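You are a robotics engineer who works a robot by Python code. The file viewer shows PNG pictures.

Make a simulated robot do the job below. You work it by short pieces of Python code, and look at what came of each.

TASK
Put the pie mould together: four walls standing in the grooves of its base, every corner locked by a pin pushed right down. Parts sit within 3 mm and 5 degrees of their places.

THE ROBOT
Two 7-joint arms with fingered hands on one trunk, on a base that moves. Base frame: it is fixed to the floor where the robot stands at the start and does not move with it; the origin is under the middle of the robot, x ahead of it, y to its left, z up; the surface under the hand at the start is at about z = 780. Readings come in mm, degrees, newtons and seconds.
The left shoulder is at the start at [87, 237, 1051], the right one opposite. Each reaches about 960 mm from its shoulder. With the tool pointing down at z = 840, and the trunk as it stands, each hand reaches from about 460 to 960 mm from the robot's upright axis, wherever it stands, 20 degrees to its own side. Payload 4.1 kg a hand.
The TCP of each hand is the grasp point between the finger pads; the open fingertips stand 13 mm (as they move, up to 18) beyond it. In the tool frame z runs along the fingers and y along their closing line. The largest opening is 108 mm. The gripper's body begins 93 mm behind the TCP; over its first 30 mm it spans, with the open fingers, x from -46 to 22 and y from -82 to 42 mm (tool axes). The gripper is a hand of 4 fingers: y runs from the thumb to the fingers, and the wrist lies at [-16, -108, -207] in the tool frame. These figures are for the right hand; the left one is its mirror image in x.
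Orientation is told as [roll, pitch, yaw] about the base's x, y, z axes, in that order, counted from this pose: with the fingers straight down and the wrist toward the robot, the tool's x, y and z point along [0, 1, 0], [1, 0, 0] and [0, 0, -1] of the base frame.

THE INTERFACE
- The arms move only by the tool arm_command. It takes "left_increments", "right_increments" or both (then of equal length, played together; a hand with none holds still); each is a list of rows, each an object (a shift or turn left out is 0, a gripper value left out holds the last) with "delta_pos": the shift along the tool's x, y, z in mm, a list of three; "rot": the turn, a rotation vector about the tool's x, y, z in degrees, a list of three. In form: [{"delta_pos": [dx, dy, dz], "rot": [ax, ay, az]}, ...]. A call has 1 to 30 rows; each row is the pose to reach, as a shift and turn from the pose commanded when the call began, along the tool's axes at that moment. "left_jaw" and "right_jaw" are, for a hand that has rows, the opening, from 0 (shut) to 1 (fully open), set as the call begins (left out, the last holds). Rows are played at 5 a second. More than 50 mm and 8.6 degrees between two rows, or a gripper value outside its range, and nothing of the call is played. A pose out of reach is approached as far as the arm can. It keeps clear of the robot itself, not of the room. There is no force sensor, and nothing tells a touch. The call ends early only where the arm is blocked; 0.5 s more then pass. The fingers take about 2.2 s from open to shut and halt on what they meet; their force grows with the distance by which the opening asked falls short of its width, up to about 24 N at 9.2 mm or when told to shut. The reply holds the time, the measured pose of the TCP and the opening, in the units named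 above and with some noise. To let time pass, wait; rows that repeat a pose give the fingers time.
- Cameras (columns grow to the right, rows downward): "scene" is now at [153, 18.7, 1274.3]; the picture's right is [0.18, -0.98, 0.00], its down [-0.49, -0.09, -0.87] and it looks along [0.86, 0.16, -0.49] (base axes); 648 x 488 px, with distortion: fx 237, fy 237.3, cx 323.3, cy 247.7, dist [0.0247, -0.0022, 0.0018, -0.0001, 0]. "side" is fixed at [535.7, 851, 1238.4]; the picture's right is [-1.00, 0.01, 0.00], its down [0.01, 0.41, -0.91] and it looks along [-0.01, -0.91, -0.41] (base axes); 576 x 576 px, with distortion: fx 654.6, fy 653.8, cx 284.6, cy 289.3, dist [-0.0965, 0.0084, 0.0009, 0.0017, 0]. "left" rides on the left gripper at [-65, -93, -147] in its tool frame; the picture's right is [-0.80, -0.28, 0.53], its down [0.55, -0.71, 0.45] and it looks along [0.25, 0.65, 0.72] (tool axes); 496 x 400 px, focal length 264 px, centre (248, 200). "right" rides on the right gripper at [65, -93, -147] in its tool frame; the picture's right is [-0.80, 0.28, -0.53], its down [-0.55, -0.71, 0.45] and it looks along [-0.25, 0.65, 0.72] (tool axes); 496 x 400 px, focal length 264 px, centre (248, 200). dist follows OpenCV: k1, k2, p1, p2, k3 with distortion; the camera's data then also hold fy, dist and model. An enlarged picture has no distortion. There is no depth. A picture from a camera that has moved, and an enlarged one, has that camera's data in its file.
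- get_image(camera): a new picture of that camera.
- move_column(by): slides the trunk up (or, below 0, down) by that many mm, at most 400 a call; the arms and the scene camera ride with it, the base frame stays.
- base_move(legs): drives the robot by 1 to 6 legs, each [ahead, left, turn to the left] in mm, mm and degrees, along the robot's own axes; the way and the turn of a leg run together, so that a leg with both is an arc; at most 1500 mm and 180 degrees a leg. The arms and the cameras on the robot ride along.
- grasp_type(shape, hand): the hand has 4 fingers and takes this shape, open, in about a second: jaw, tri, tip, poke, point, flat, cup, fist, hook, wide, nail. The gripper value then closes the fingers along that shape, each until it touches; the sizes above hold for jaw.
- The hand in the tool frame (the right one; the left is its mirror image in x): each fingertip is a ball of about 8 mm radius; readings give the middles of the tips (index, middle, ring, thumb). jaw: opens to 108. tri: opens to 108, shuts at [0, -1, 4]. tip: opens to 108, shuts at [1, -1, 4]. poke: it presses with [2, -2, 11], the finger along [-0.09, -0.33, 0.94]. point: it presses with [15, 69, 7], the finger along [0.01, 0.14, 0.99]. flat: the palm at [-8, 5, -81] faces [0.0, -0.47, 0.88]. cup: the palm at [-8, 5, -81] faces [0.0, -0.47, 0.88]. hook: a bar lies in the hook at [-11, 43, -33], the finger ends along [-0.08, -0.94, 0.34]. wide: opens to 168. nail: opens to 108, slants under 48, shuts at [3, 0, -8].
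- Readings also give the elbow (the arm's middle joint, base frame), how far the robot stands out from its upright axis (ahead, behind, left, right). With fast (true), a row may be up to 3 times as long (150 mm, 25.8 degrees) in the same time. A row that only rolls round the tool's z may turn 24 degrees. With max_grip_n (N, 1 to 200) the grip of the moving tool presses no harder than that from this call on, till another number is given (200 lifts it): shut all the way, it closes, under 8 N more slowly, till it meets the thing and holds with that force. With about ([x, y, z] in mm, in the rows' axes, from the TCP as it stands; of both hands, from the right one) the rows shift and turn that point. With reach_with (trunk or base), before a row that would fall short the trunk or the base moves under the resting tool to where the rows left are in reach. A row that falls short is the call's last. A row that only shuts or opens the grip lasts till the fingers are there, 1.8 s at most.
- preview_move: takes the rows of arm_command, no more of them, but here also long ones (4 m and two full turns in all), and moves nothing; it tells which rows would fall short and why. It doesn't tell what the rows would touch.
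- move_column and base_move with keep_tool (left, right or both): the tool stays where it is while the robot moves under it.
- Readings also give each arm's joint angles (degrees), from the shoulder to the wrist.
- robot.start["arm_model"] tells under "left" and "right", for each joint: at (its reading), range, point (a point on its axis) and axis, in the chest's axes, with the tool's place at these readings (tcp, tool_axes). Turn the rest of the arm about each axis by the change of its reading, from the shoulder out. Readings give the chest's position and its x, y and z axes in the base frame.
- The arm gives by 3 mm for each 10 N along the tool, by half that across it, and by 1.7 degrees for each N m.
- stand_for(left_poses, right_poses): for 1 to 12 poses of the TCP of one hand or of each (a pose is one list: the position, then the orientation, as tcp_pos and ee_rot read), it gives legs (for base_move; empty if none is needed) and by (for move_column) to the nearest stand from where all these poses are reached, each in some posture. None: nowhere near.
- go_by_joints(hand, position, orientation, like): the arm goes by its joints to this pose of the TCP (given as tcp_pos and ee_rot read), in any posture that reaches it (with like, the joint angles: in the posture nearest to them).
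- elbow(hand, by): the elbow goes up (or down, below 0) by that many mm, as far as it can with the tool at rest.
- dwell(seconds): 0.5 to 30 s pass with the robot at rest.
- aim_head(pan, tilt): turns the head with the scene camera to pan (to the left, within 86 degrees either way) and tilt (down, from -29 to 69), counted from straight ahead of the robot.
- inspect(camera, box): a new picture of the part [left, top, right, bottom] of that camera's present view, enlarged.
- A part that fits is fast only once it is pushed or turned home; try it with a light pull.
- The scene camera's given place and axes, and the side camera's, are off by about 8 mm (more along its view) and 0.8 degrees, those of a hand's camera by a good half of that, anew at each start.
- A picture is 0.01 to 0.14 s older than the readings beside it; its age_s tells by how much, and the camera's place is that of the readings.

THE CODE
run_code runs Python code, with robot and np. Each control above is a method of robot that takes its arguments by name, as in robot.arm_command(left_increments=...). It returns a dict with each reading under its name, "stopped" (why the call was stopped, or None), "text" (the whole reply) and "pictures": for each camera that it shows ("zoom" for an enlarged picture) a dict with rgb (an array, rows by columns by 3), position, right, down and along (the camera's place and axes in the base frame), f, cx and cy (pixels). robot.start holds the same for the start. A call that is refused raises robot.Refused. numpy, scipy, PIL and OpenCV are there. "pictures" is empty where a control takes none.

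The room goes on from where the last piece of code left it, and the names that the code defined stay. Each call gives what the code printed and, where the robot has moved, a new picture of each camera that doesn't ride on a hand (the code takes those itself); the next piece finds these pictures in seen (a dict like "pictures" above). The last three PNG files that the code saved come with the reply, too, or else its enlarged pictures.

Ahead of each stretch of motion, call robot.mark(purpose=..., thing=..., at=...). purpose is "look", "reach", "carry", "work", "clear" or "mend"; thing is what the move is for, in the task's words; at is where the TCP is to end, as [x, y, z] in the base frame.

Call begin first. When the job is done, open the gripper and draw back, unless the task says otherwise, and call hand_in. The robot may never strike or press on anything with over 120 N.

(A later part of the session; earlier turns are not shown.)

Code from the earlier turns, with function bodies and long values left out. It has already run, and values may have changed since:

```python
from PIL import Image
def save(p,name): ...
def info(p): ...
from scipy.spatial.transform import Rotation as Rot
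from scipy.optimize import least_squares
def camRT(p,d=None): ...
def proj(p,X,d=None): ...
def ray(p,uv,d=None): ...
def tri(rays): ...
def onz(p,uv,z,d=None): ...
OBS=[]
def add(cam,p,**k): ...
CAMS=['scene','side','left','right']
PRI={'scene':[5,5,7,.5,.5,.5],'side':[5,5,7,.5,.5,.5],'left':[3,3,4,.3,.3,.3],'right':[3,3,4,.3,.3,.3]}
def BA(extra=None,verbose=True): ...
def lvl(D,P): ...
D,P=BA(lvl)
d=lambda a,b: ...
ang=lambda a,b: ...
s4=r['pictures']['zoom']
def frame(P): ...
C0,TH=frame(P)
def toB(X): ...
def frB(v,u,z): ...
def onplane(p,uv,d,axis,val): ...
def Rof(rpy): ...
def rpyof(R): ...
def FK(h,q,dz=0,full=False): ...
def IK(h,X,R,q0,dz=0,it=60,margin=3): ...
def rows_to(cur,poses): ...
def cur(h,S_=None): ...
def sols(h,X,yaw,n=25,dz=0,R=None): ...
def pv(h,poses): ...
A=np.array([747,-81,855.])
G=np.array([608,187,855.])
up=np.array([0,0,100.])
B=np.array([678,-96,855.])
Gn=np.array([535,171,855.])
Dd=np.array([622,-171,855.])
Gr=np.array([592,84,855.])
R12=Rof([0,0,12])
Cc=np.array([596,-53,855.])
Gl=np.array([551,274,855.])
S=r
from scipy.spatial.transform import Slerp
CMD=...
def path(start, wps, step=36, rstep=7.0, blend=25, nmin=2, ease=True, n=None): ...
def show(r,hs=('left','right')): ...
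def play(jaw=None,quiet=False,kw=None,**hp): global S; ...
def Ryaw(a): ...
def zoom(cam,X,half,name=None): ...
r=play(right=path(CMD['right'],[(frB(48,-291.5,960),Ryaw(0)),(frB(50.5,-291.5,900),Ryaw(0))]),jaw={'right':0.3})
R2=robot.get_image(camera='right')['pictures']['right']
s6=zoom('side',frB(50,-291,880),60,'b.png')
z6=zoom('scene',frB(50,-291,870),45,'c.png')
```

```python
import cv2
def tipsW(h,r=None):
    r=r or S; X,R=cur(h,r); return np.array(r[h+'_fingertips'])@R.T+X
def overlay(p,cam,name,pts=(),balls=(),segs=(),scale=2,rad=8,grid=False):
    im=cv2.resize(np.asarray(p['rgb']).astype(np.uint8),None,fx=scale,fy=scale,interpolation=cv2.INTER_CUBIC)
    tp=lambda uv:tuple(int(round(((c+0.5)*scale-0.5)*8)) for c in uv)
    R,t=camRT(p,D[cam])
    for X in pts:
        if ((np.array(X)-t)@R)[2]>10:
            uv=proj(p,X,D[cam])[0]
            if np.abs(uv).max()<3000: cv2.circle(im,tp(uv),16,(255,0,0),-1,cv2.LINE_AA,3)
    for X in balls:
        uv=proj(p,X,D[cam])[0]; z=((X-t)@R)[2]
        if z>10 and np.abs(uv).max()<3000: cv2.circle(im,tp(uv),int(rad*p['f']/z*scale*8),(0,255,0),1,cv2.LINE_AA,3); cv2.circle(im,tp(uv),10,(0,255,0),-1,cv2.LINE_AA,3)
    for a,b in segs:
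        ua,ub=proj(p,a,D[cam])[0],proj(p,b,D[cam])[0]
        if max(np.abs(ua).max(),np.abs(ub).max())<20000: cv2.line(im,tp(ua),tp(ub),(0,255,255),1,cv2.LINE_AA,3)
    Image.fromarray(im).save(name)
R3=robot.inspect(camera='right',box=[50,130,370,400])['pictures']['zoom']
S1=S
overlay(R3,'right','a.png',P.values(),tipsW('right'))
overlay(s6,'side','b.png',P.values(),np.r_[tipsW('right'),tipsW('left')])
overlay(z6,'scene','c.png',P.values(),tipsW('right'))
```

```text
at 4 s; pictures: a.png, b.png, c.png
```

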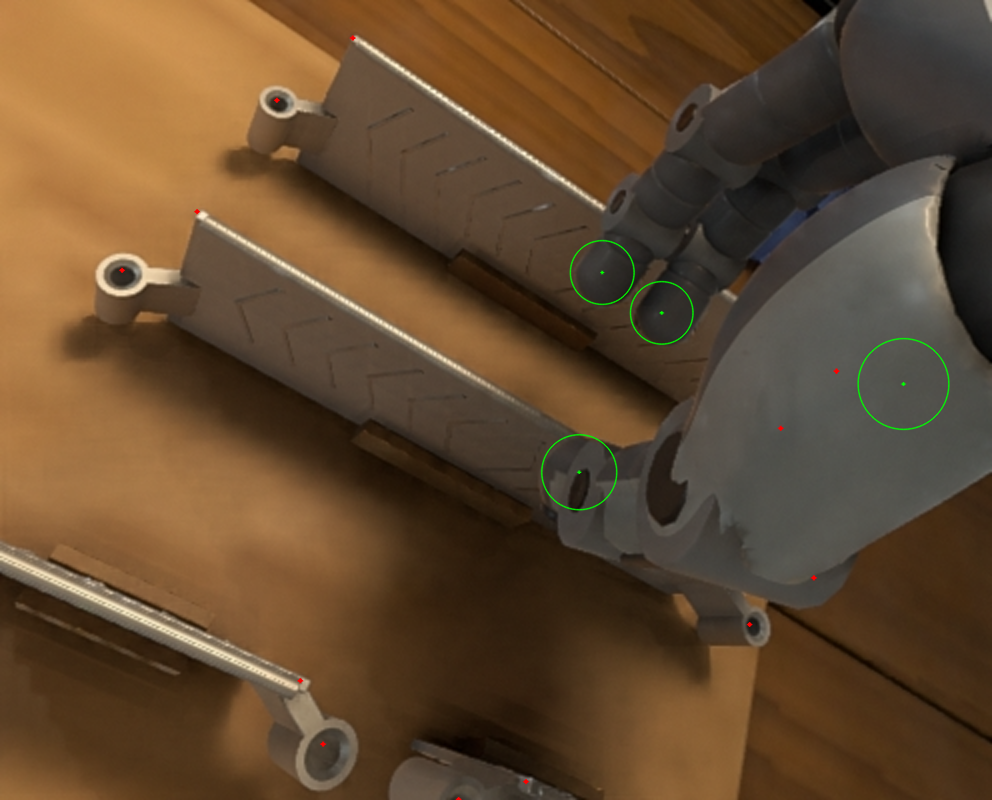

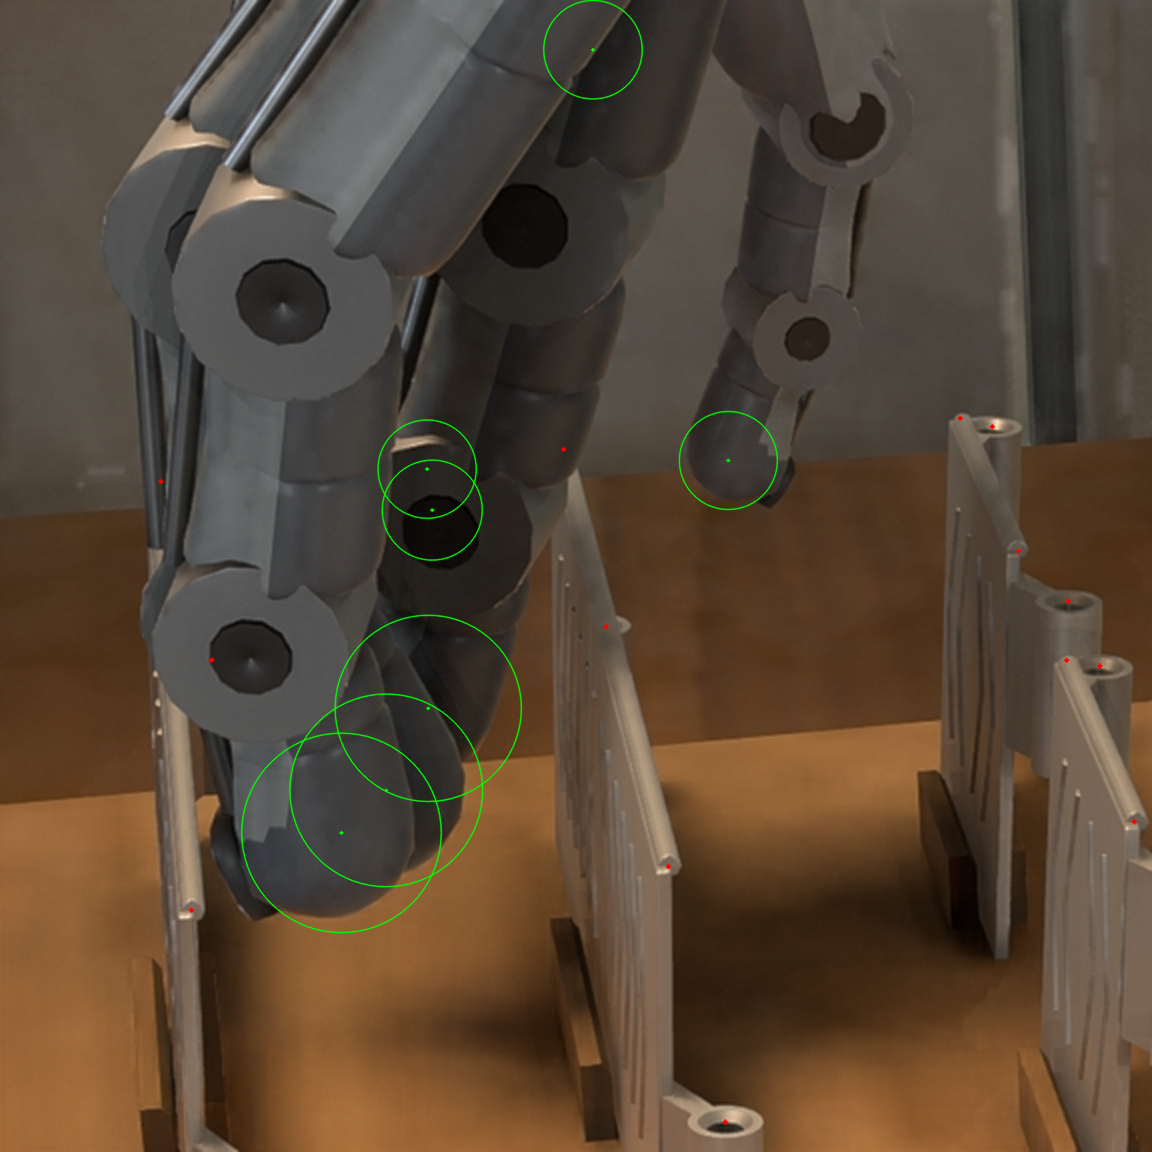

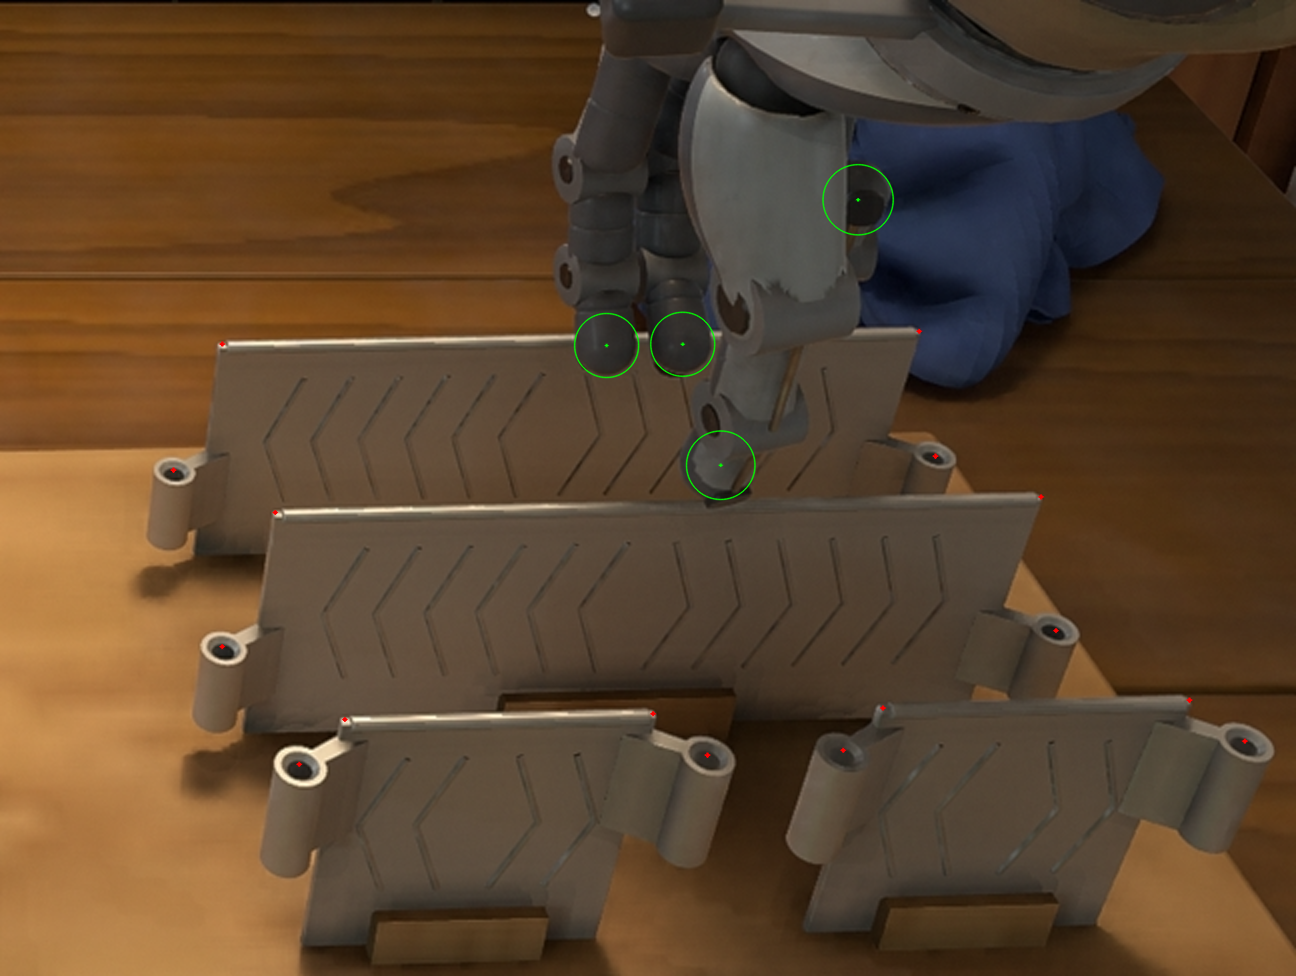

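```python
FIX=[]  # (cam,pic,X,uv,sigma_mm)
def add2(cam,p,scale=2,**k):
    for n,uv in k.items(): OBS.append((cam,p,n,(np.array(uv,float)+0.5)/scale-0.5))
def fix2(cam,p,X,uv,sig=0.7,scale=2): FIX.append((cam,p,np.array(X),(np.array(uv,float)+0.5)/scale-0.5,sig))
add2('right',R3,AkL=(278,100),BkL=(121,274),BkR=(753,627),CkR=(327,753),AtL=(354,39),BtL=(200,214),CtR=(302,683))
add2('scene',z6,AkL=(174,471),AkR=(934,456),BkL=(223,648),BkR=(1055,631),CkL=(300,766),CkR=(708,757),DkL=(840,752),DkR=(1245,742))
tr=tipsW('right',S1); tl=tipsW('left',S1)
fix2('right',R3,tr[0],(604,272),.4);fix2('right',R3,tr[1],(663,312),.4)
fix2('scene',z6,tr[0],(606,345));fix2('scene',z6,tr[1],(681,346));fix2('side',s6,tr[3],(729,457));fix2('side',s6,tl[2],(326,828),1.2)
from scipy.sparse import lil_matrix
def shotkey(c,p): return (c,)+tuple(np.round(p['position'],1))
SH={}
def BA2(extra=None,verbose=True,P0=None):
    names=sorted({o[2] for o in OBS}); names=[n for n in names if sum(o[2]==n for o in OBS)>1]
    X0=[(P0[n] if P0 and n in P0 else tri([ray(o[1],o[3],D[o[0]]) for o in OBS if o[2]==n])[0]) for n in names]
    shots=sorted({shotkey(o[0],o[1]) for o in OBS+FIX if o[0]!='side'}); ns=len(shots); o0=24+6*ns
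    groups={}
    for c,p,n,uv in OBS:
        if n in names: groups.setdefault(id(p),[c,p,[],[]]); groups[id(p)][2].append(names.index(n)); groups[id(p)][3].append(uv)
    sp={'left':np.array([.4,.4,.4,.12,.12,.12]),'right':np.array([.4,.4,.4,.12,.12,.12]),'scene':np.array([.3,.3,.3,.04,.04,.04])}
    def unpack(x):
        return {c:x[6*i:6*i+6] for i,c in enumerate(CAMS)},{k:x[24+6*i:30+6*i] for i,k in enumerate(shots)},x[o0:].reshape(-1,3)
    def res(x):
        D_,SH_,PX=unpack(x); r=[]
        for c,p,ii,uv in groups.values():
            r+=list(((proj(p,PX[ii],D_[c]+SH_.get(shotkey(c,p),0))-np.array(uv))/1.2).ravel())
        for c,p,X,uv,sg in FIX:
            z=np.linalg.norm(X-p['position']); r+=list((proj(p,X,D_[c]+SH_.get(shotkey(c,p),0))[0]-uv)*z/p['f']/sg)
        for c in CAMS: r+=list(D_[c]/PRI[c])
        for k in shots: r+=list(SH_[k]/sp[k[0]])
        if extra: r+=list(extra(D_,dict(zip(names,PX))))
        return np.array(r)
    s=least_squares(res,np.r_[np.ravel([D[c] for c in CAMS]),np.zeros(6*ns),np.ravel(X0)],loss='soft_l1',f_scale=2,x_scale='jac',max_nfev=25)
    D_,SH_,PX=unpack(s.x); SH.update(SH_); P_=dict(zip(names,PX))
    if verbose:
        print('rms',np.sqrt(np.mean(s.fun**2)),'max',np.abs(s.fun).max())
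        for c in D_: print(c,D_[c])
        for n in ('sFL','sFR','sNL','sNR','BkL','BkR','AkL','AkR','P1','P4'): print(n,P_[n])
    return D_,P_
D,P=BA2(lvl,P0=P); C0,TH=frame(P); print(C0,np.degrees(TH))
for n in ('sFL','sNR','BkL','BkR','BtL','BtR'): print(n,toB(P[n]))
```

```text
rms 0.41451646666656833 max 1.9413235467809369
scene [-9.71 -1.53 -4.84  0.24 -0.3  -0.03]
side [-0.84 -2.73 -0.41  0.05 -0.25  0.02]
left [ 4.15  0.52 -1.06  0.    0.07 -0.02]
right [-0.1  -0.37  5.99  0.04 -0.13  0.07]
sFL [593.52 290.83 806.6 ]
sFR [638.58  84.19 806.54]
sNL [504.95 271.47 806.46]
sNR [549.99  64.9  806.6 ]
BkL [651.     4.92 830.5 ]
BkR [ 695.14 -201.18  830.45]
AkL [719.73  20.17 830.45]
AkR [ 763.88 -185.79  830.44]
P1 [642.63 408.41 885.41]
P4 [677.35 260.31 885.04]
[571.76 177.85 806.55] 12.300588827520489
sFL [ 45.33 105.75 806.6 ]
sNR [ -45.33 -105.71  806.6 ]
BkL [  40.58 -185.83  830.5 ]
BkR [  39.8  -396.61  830.45]
BtL [  46.03 -196.76  868.58]
BtR [  45.75 -386.29  868.56]
at 4 s; pictures: none, as the robot has not moved
```

```python
def shut(h,j=0.0,n=1,**kw):
    return play(**{h:[CMD[h]]*n},jaw={h:j},kw=kw)
robot.mark(purpose='reach',thing='near long wall',at=list(frB(50.3,-291.0,856)))
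r=play(right=path(CMD['right'],[(frB(50.8,-290.7,855.5),Ryaw(-0.2))],step=20))
r=shut('right')
S2=S
R4=robot.inspect(camera='right',box=[0,130,340,400])['pictures']['zoom']
s7=zoom('side',frB(50,-250,840),60); z7=zoom('scene',frB(50,-291,850),45)
overlay(R4,'right','a.png',P.values(),tipsW('right'))
overlay(s7,'side','b.png',P.values(),tipsW('right'))
overlay(z7,'scene','c.png',P.values(),tipsW('right'))
```

```text
right [682.3, -96.5, 857.3] [0.0, -0.1, 12.5] cmd [683.32 -95.36 855.5 ] [ 0.   0.  12.1] w 33.4 
  tips [[9.2, 24.4, 3.5], [-9.8, 23.9, 3.3], [-27.7, -8.4, -59.9], [-1.9, -24.2, 2.9]] q [75.1, 49.7, -58.5, 93.5, -119.0, 72.8, -132.6]
t 5.5 chest [4.8, 0.9, 1041.7] stopped None []
right [682.8, -96.0, 856.9] [0.1, -0.2, 12.4] cmd [683.32 -95.36 855.5 ] [ 0.   0.  12.1] w 1.0 
  tips [[8.2, 3.5, 3.0], [-11.6, 4.4, 4.1], [-27.7, -8.6, -64.9], [1.1, -8.6, 2.6]] q [75.1, 49.7, -58.6, 93.5, -119.2, 72.8, -132.4]
t 7.8 chest [5.0, 1.0, 1041.7] stopped None []
at 8 s; pictures: scene, side, a.png, b.png, c.png
```

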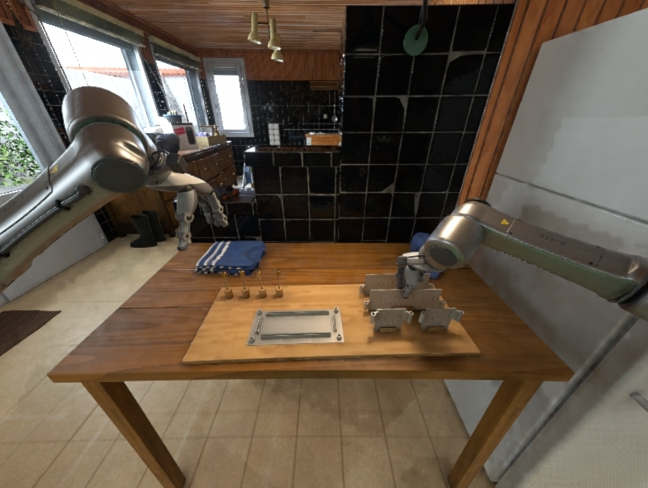

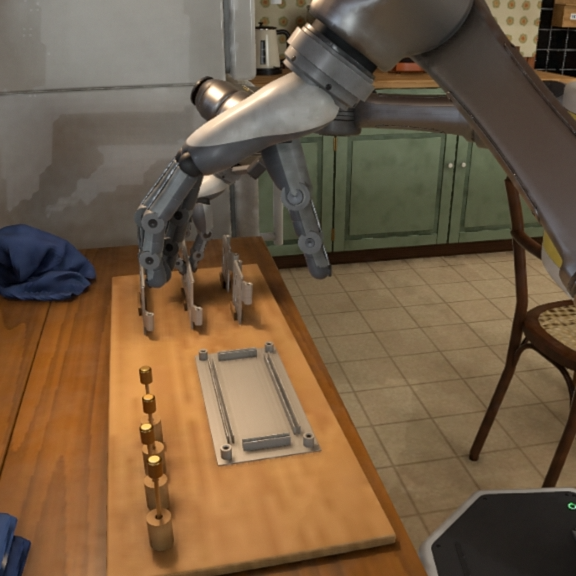

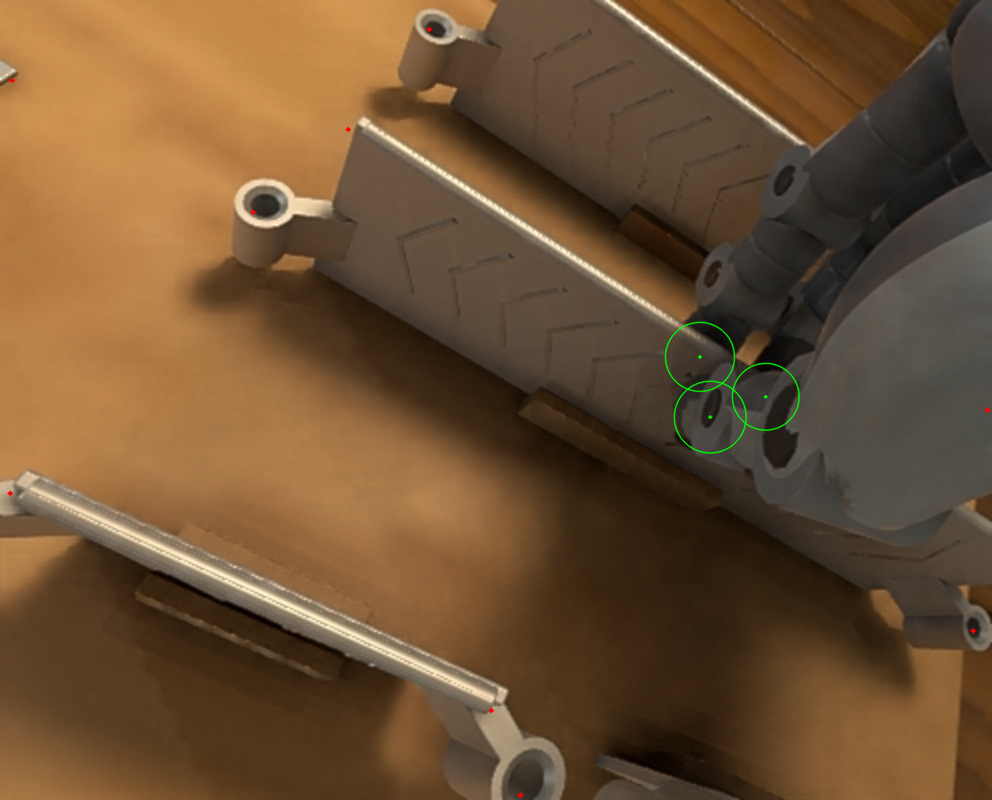

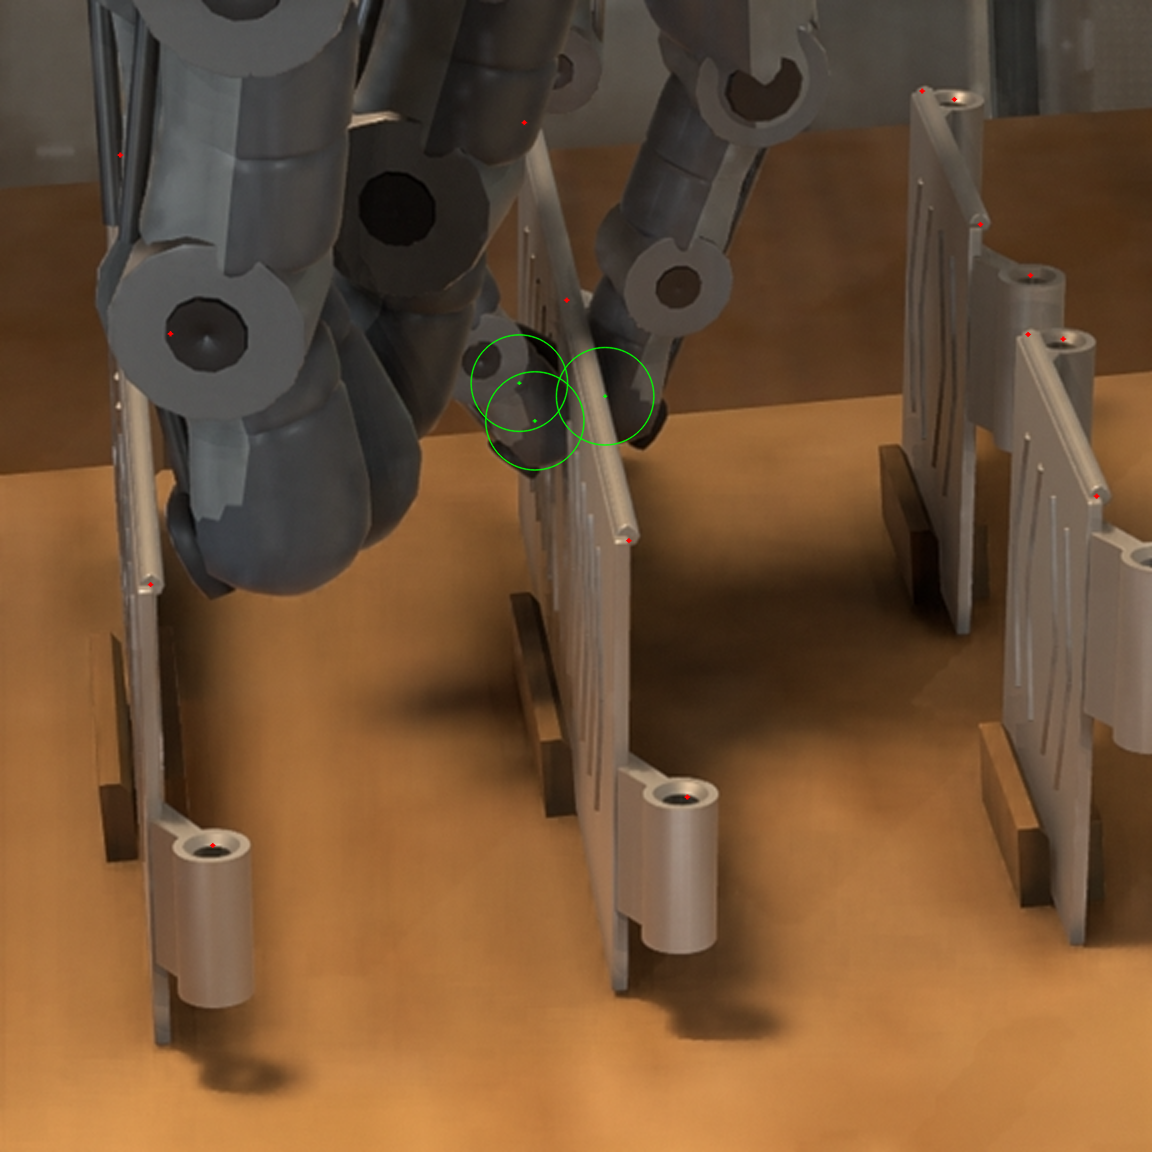

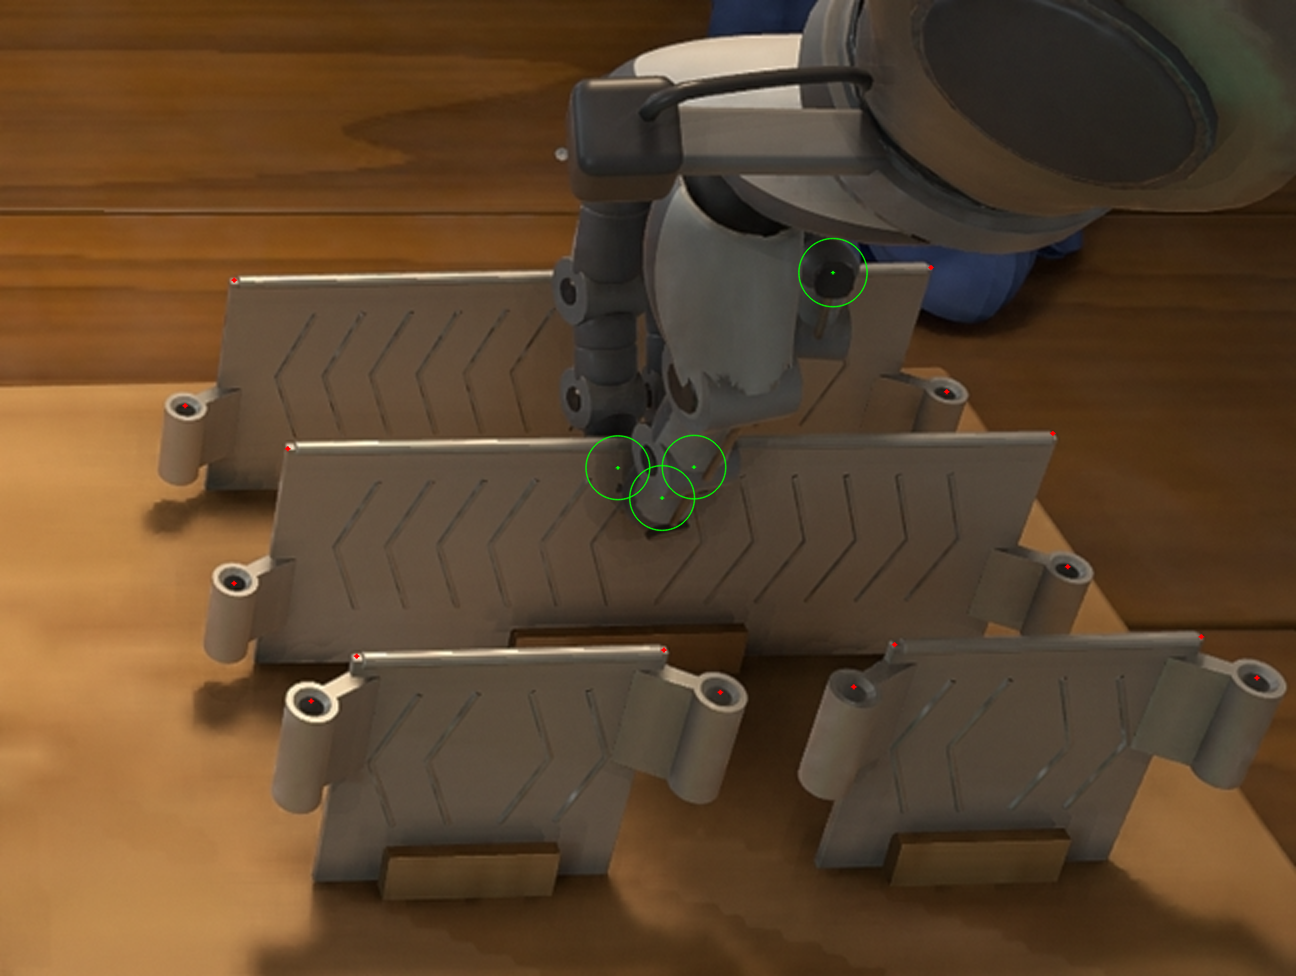

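```python
def Hm(X,R): M=np.eye(4); M[:3,:3]=R; M[:3,3]=X; return M
def unH(M): return M[:3,3].copy(),M[:3,:3].copy()
def wallpose(v,u,z,turn=0,lean=0):
    # wall frame: x outward (knuckle side), y along, z up; turn 0 = knuckles to -v
    return Hm(frB(v,u,z),Rot.from_euler('z',np.degrees(TH)+180+turn,degrees=True).as_matrix()@Rot.from_euler('y',lean,degrees=True).as_matrix())
def wallmodel(kind):
    hl,hk,zk,zb=(94.9,105.75,38.2,13.8) if kind=='long' else (34.5,45.33,70.6,40.3)
    m={}
    for s,nm in ((-1,'L'),(1,'R')):
        m['k'+nm]=[7.9,s*hk,zk]; m['q'+nm]=[7.9,s*hk,zb]; m['t'+nm]=[0.7,s*hl,75.9]; m['b'+nm]=[0,s*hl,0]; m['bo'+nm]=[1.2,s*hl,0]; m['bi'+nm]=[-1.2,s*hl,0]
    return {k:np.array(v) for k,v in m.items()}
tf=lambda M,x:(np.asarray(x)@M[:3,:3].T+M[:3,3])
def circ(c,r,M=np.eye(4),n=20):
    q=[tf(M,np.array(c)+[r*np.cos(a),r*np.sin(a),0]) for a in np.linspace(0,2*np.pi,n+1)]; return list(zip(q,q[1:]))
def wallsegs(M,kind):
    m=wallmodel(kind); w={k:tf(M,v) for k,v in m.items()}
    return [(w['tL'],w['tR']),(w['boL'],w['boR']),(w['biL'],w['biR']),(w['bL'],w['tL']),(w['bR'],w['tR'])]+sum([circ(m[k],5.7,M) for k in('kL','kR','qL','qR')],[])
WB=wallpose(50.4,-291.2,792.7,-0.1,3.0)
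print({k:toB(tf(WB,v)) for k,v in wallmodel('long').items()})
GR=np.linalg.inv(Hm(*CMD['right']))@WB     # wall in the commanded tool frame
def toolfor(W,G): return unH(W@np.linalg.inv(G))
robot.mark(purpose='carry',thing='near long wall',at=list(toolfor(wallpose(-37.45,0,793.6),GR)[0]))
wps=[toolfor(wallpose(50.4,-291.2,835,0,3),GR),toolfor(wallpose(45,-45,835,0,0),GR),toolfor(wallpose(-37.45,0,832),GR),toolfor(wallpose(-37.45,0,815),GR)]
lift=[toolfor(wallpose(50.4,-291.2,z,-0.1,3),GR) for z in (797,805,815)]
ps=lift+path(lift[-1],wps,step=30,blend=18)
r=play(right=ps)
def looks(h,X,W=None,kind='long',hs=60,hc=45,box=None):
    global ph,psd,psc
    ph=robot.inspect(camera=h,box=box or ([0,130,340,400] if h=='right' else [156,130,496,400]))['pictures']['zoom']
    psd=zoom('side',X,hs); psc=zoom('scene',X,hc)
    sg=wallsegs(W,kind) if W is not None else []
    pts=[P[n] for n in P if n[0] in 'sc']
    overlay(ph,h,'a.png',pts,segs=sg); overlay(psd,'side','b.png',pts,segs=sg); overlay(psc,'scene','c.png',pts,segs=sg)
looks('right',frB(-37,0,835),Hm(*CMD['right'])@GR,hs=75,hc=45)
```

```text
{'kL': array([  40.7 , -185.43,  830.43]), 'qL': array([  41.97, -185.44,  806.07]), 'tL': array([  45.89, -196.29,  868.46]), 'bL': array([  50.57, -196.3 ,  792.7 ]), 'boL': array([  49.37, -196.3 ,  792.64]), 'biL': array([  51.76, -196.3 ,  792.76]), 'kR': array([  40.33, -396.93,  830.43]), 'qR': array([  41.6 , -396.93,  806.07]), 'tR': array([  45.56, -386.09,  868.46]), 'bR': array([  50.23, -386.1 ,  792.7 ]), 'boR': array([  49.04, -386.1 ,  792.64]), 'biR': array([  51.43, -386.1 ,  792.76])}
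right [536.4, 171.3, 879.7] [0.1, 2.8, 12.3] cmd [538.66 171.14 877.69] [-0.01  3.   12.2 ] w 0.3 
  tips [[9.4, 5.3, 4.3], [-7.0, 3.4, 3.8], [-27.5, -5.3, -71.2], [0.7, -8.2, 3.0]] q [91.3, 17.1, -62.6, 91.3, -122.3, 92.5, -104.1]
t 12.1 chest [4.3, 2.3, 1035.4] stopped None []
at 12 s; pictures: scene, side, a.png, b.png, c.png
```

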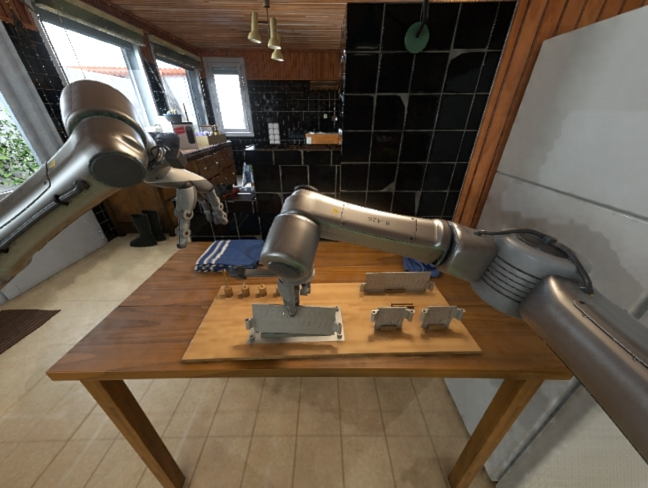

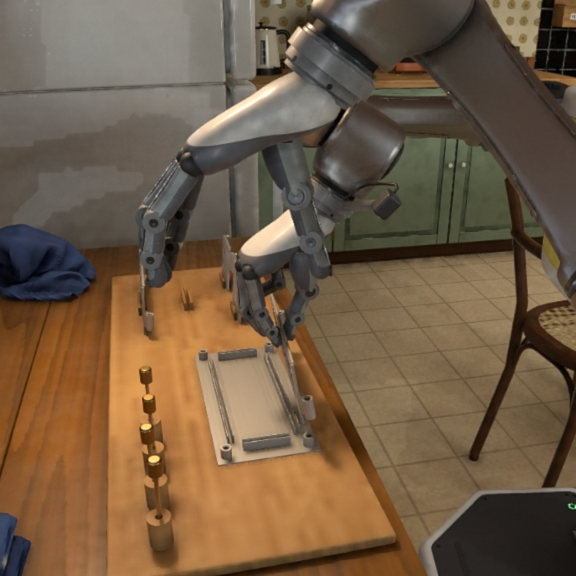

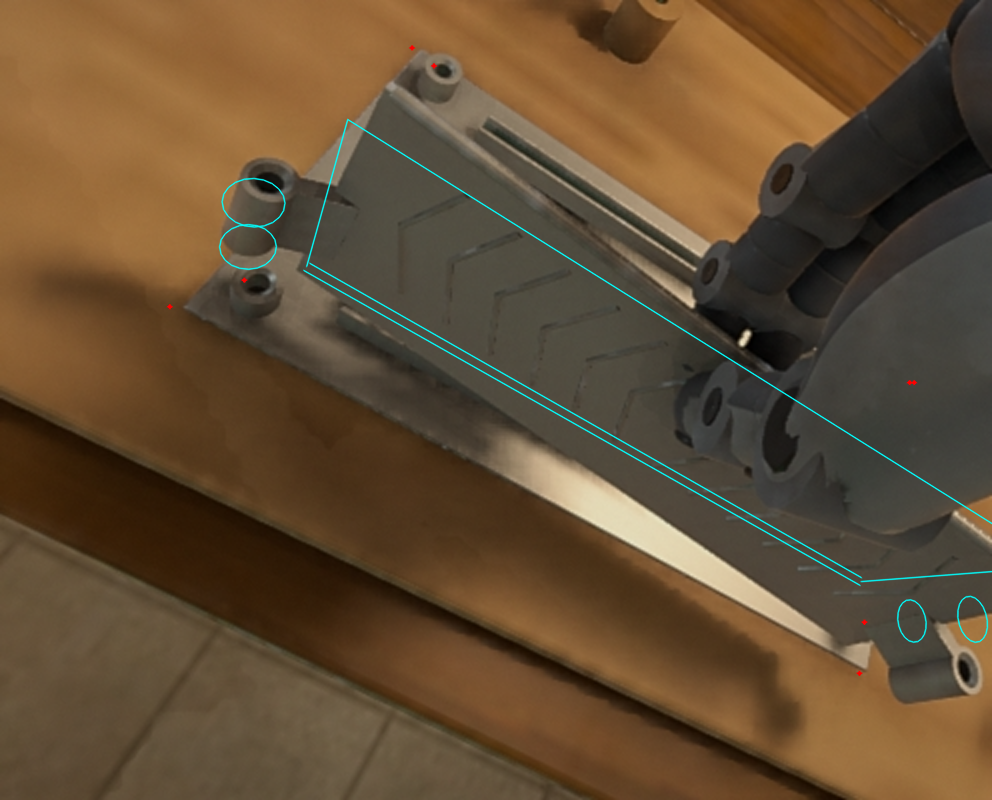

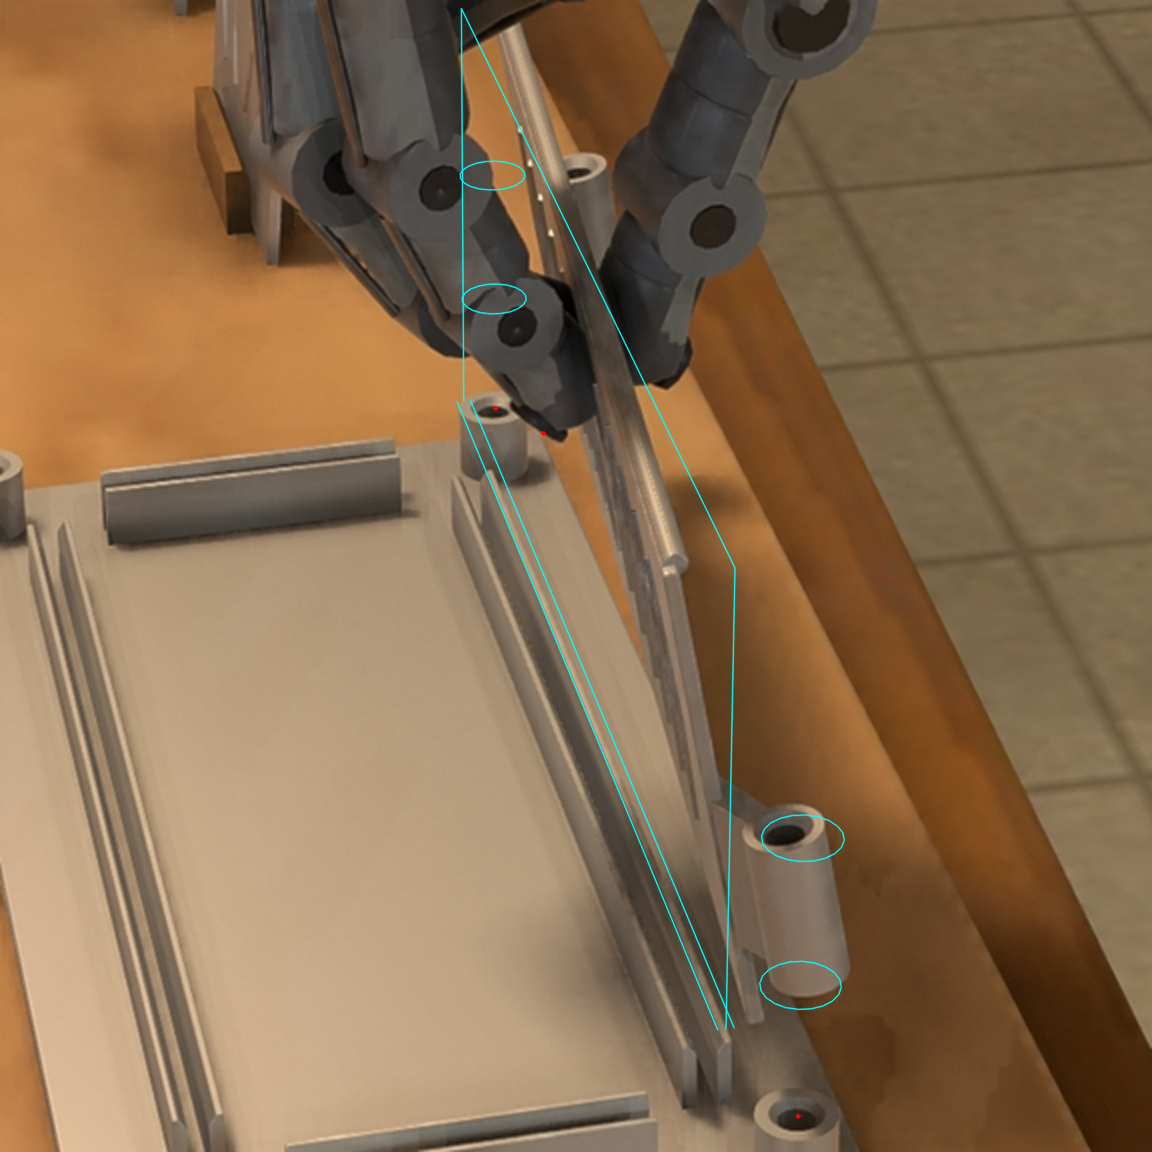

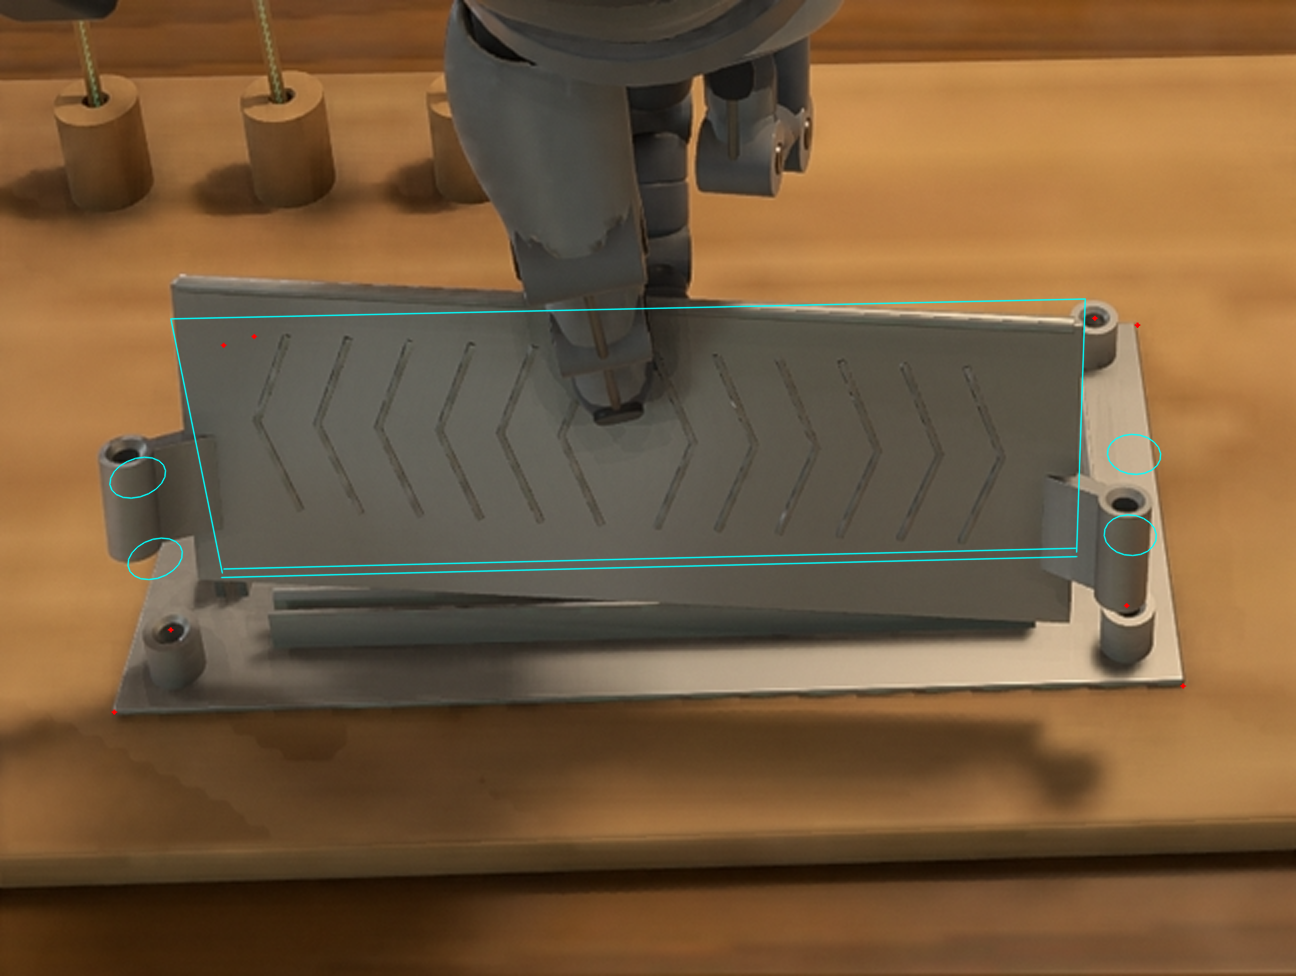

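```python
def u2(uv,scale=2): return (np.array(uv,float)+0.5)/scale-0.5
def fitwall(views,W0,kind,verbose=True):
    # views: list of (cam,pic,static dict,wall dict), pixels in 2x overlay
    m=wallmodel(kind); sp={'left':[.7,.7,.7,.3,.3,.3],'right':[.7,.7,.7,.3,.3,.3],'scene':[.5,.5,.5,.08,.08,.08],'side':[.2,.2,.2,.02,.02,.02]}
    def mk(x): return W0@Hm(x[:3],Rot.from_rotvec(np.radians(x[3:6])).as_matrix())
    def res(x):
        W=mk(x); r=[]
        for i,(c,p,st,wl) in enumerate(views):
            d=x[6+6*i:12+6*i]
            for n,uv in st.items(): r+=list(proj(p,P[n],D[c]+d)[0]-u2(uv))
            for n,uv in wl.items(): r+=list((proj(p,tf(W,m[n]),D[c]+d)[0]-u2(uv))/(1 if n[0]=='k' else 1.6))
            r+=list(d/sp[c])
        return np.array(r)
    s=least_squares(res,np.zeros(6+6*len(views)),loss='soft_l1',f_scale=1.5); W=mk(s.x)
    if verbose:
        print('rms',np.sqrt(np.mean(s.fun**2)).round(2),'max',np.abs(s.fun).max().round(2)); 
        for i,v in enumerate(views): print(v[0],s.x[6+6*i:12+6*i])
        for k in('kL','kR','bL','bR','tL','tR'): print(k,toB(tf(W,m[k])))
    return W
def wallerr(W,Wt):
    E=np.linalg.inv(Wt)@W; return E[:3,3],np.degrees(Rot.from_matrix(E[:3,:3]).as_rotvec())
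v1=[('scene',psc,dict(sNL=(171,631),sFR=(1094,317),cNL=(114,712),cNR=(1182,682),cFR=(1137,324)),dict(kL=(125,450),kR=(1125,500),tL=(177,281),tR=(1081,323),boL=(200,579),boR=(1069,622))),
('side',psd,dict(sNL=(797,1115),sNR=(492,408)),dict(kL=(785,829),kR=(580,169),tL=(675,563),bL=(755,1021))),
('right',ph,dict(sFL=(441,69),sNL=(256,283),cNL=(184,308),cNR=(866,668)),dict(kL=(268,178),kR=(966,672),tL=(391,88),boL=(299,268)))]
W1=fitwall(v1,Hm(*CMD['right'])@GR,'long'); print(wallerr(W1,wallpose(-37.45,0,815)))
G1=np.linalg.inv(Hm(*CMD['right']))@W1
print('wall in tool',G1)
X,R=toolfor(wallpose(-37.45,0,811),G1); print(X,rpyof(R))
for c,p,st,wl in v1: add2(c,p,**st)
add2('right',R4,AkL=(434,27),CkR=(527,776),CtR=(499,697),CtL=(26,483),cFR=(17,73))
fix2('right',R4,tipsW('right',S2)[0],(703,355),3)
D,P=BA2(lvl,P0=P)
for k in SH: print(k,SH[k])
```

```text
rms 0.73 max 2.29
scene [-0.07  0.2   0.   -0.01  0.02  0.06]
side [-0.01 -0.03  0.01  0.    0.   -0.  ]
right [-0.63 -0.47 -1.54 -0.01 -0.34  0.1 ]
kL [-41.81 108.27 857.19]
kR [ -60.3  -102.4   854.55]
bL [-41.    97.8  818.09]
bR [-57.59 -91.26 815.72]
tL [-29.75  95.87 893.13]
tR [-46.33 -93.19 890.76]
(array([11.84, -3.27,  1.9 ]), array([-1.11, -9.11, -4.95]))
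wall in tool [[  0.08  -1.    -0.03   2.75]
 [ -0.99  -0.08   0.11 -12.33]
 [ -0.11   0.02  -0.99  61.52]
 [  0.     0.     0.     1.  ]]
[541.01 170.49 873.53] [-1.5  -6.06 17.2 ]
rms 0.4546907936205961 max 2.117746353705493
scene [-10.59  -0.61  -2.53   0.3   -0.17  -0.05]
side [-1.24 -3.31  3.19  0.03 -0.26  0.05]
left [ 5.5  -0.09 -0.11  0.04  0.09 -0.02]
right [-1.14  0.03  5.53  0.05  0.    0.12]
sFL [593.88 289.36 806.94]
sFR [638.78  83.69 806.93]
sNL [505.6  270.06 806.76]
sNR [550.71  64.51 806.96]
BkL [651.1    4.76 830.85]
BkR [ 695.12 -200.96  830.79]
AkL [719.67  19.75 830.78]
AkR [ 763.88 -185.76  830.77]
P1 [642.82 406.44 885.48]
P4 [677.35 258.99 885.19]
('left', np.float64(473.7), np.float64(302.7), np.float64(1194.3)) [ 0.07 -0.   -0.    0.01  0.01 -0.  ]
('right', np.float64(445.2), np.float64(-95.6), np.float64(1237.3)) [ 0.06 -0.04  0.19  0.02  0.02 -0.04]
('right', np.float64(574.9), np.float64(-52.7), np.float64(1049.0)) [ 0.19 -0.2   0.41  0.09  0.08  0.01]
('scene', np.float64(153.0), np.float64(18.7), np.float64(1274.3)) [-0.    0.06  0.   -0.01 -0.   -0.01]
('scene', np.float64(153.5), np.float64(18.9), np.float64(1272.9)) [-0.03 -0.08 -0.01  0.01 -0.   -0.  ]
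('right', np.float64(439.7), np.float64(216.2), np.float64(1030.7)) [-0.2  -0.13 -0.15  0.02 -0.09  0.08]
('right', np.float64(578.5), np.float64(-51.0), np.float64(1003.9)) [-0.07  0.4  -0.4  -0.14 -0.01 -0.03]
('scene', np.float64(153.3), np.float64(20.6), np.float64(1266.8)) [ 0.    0.01  0.01 -0.    0.    0.01]
at 12 s; pictures: none, as the robot has not moved
```

```python
def refresh():
    global C0,TH,HU,HV,ZS,SC
    C0,TH=frame(P); HU=np.mean([abs(toB(P[n])[1]) for n in('sFL','sFR','sNL','sNR')]); HV=np.mean([abs(toB(P[n])[0]) for n in('sFL','sFR','sNL','sNR')]); ZS=C0[2]; SC=HU/105.85
    print('C0',C0,'TH',np.degrees(TH),HU,HV)
def wallmodel(kind):
    hl,hk,zk,zb=(95*SC,HU,38.2*SC,13.8*SC) if kind=='long' else (34.5*SC,HV,70.6*SC,40.3*SC)
    m={}
    for s,nm in ((-1,'L'),(1,'R')):
        m['k'+nm]=[7.9,s*hk,zk]; m['q'+nm]=[7.9,s*hk,zb]; m['t'+nm]=[0.7,s*hl,75.9*SC]; m['b'+nm]=[0,s*hl,0]; m['bo'+nm]=[1.2,s*hl,0]; m['bi'+nm]=[-1.2,s*hl,0]
    return {k:np.array(v) for k,v in m.items()}
refresh()
ds=D['side']; ZP=np.mean([P[n][2] for n in('cFL','cFR','cNL','cNR')]); print(ZP)
for nm,uv in dict(o2=(133,290),i1=(149,288),ni2=(525,235),no1=(539,233)).items(): print(nm,toB(onz(s4,uv,ZP,ds)))
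W1=fitwall(v1,W1,'long'); G1=np.linalg.inv(Hm(*CMD['right']))@W1
GV=HV-7.9
robot.mark(purpose='carry',thing='near long wall',at=list(toolfor(wallpose(-GV,0,ZP),G1)[0]))
r=play(right=path(CMD['right'],[toolfor(wallpose(-GV,0,811),G1)],n=5))
looks('right',frB(-37,0,830),Hm(*CMD['right'])@G1,hs=75,hc=45)
```

```text
C0 [572.25 176.9  806.9 ] TH 12.34623648823926 105.23900344988982 45.125409346080176
794.1458080921735
o2 [ 38.53  83.63 794.15]
i1 [ 35.56  83.72 794.15]
ni2 [-36.02  84.07 794.15]
no1 [-38.75  84.07 794.15]
rms 0.55 max 1.61
scene [-0.07  0.2   0.1  -0.01  0.01  0.04]
side [ 0.01 -0.03  0.01  0.    0.   -0.  ]
right [-0.2  -0.37 -0.24  0.03 -0.12  0.01]
kL [-41.72 108.04 857.43]
kR [ -60.27 -101.6   854.87]
bL [-40.84  97.61 818.55]
bR [-57.49 -90.55 816.25]
tL [-29.73  95.72 893.17]
tR [-46.37 -92.44 890.87]
right [540.5, 170.5, 875.0] [-1.7, -5.9, 17.4] cmd [541.25 170.22 872.95] [-1.47 -6.   17.24] w 0.3 
  tips [[7.8, 4.7, 4.1], [-7.1, 3.1, 3.9], [-27.5, -5.3, -71.2], [0.7, -8.2, 3.0]] q [91.7, 18.8, -65.8, 98.2, -129.6, 89.5, -102.8]
t 13.6 chest [4.4, 2.3, 1035.4] stopped None []
at 14 s; pictures: scene, side, a.png, b.png, c.png
```

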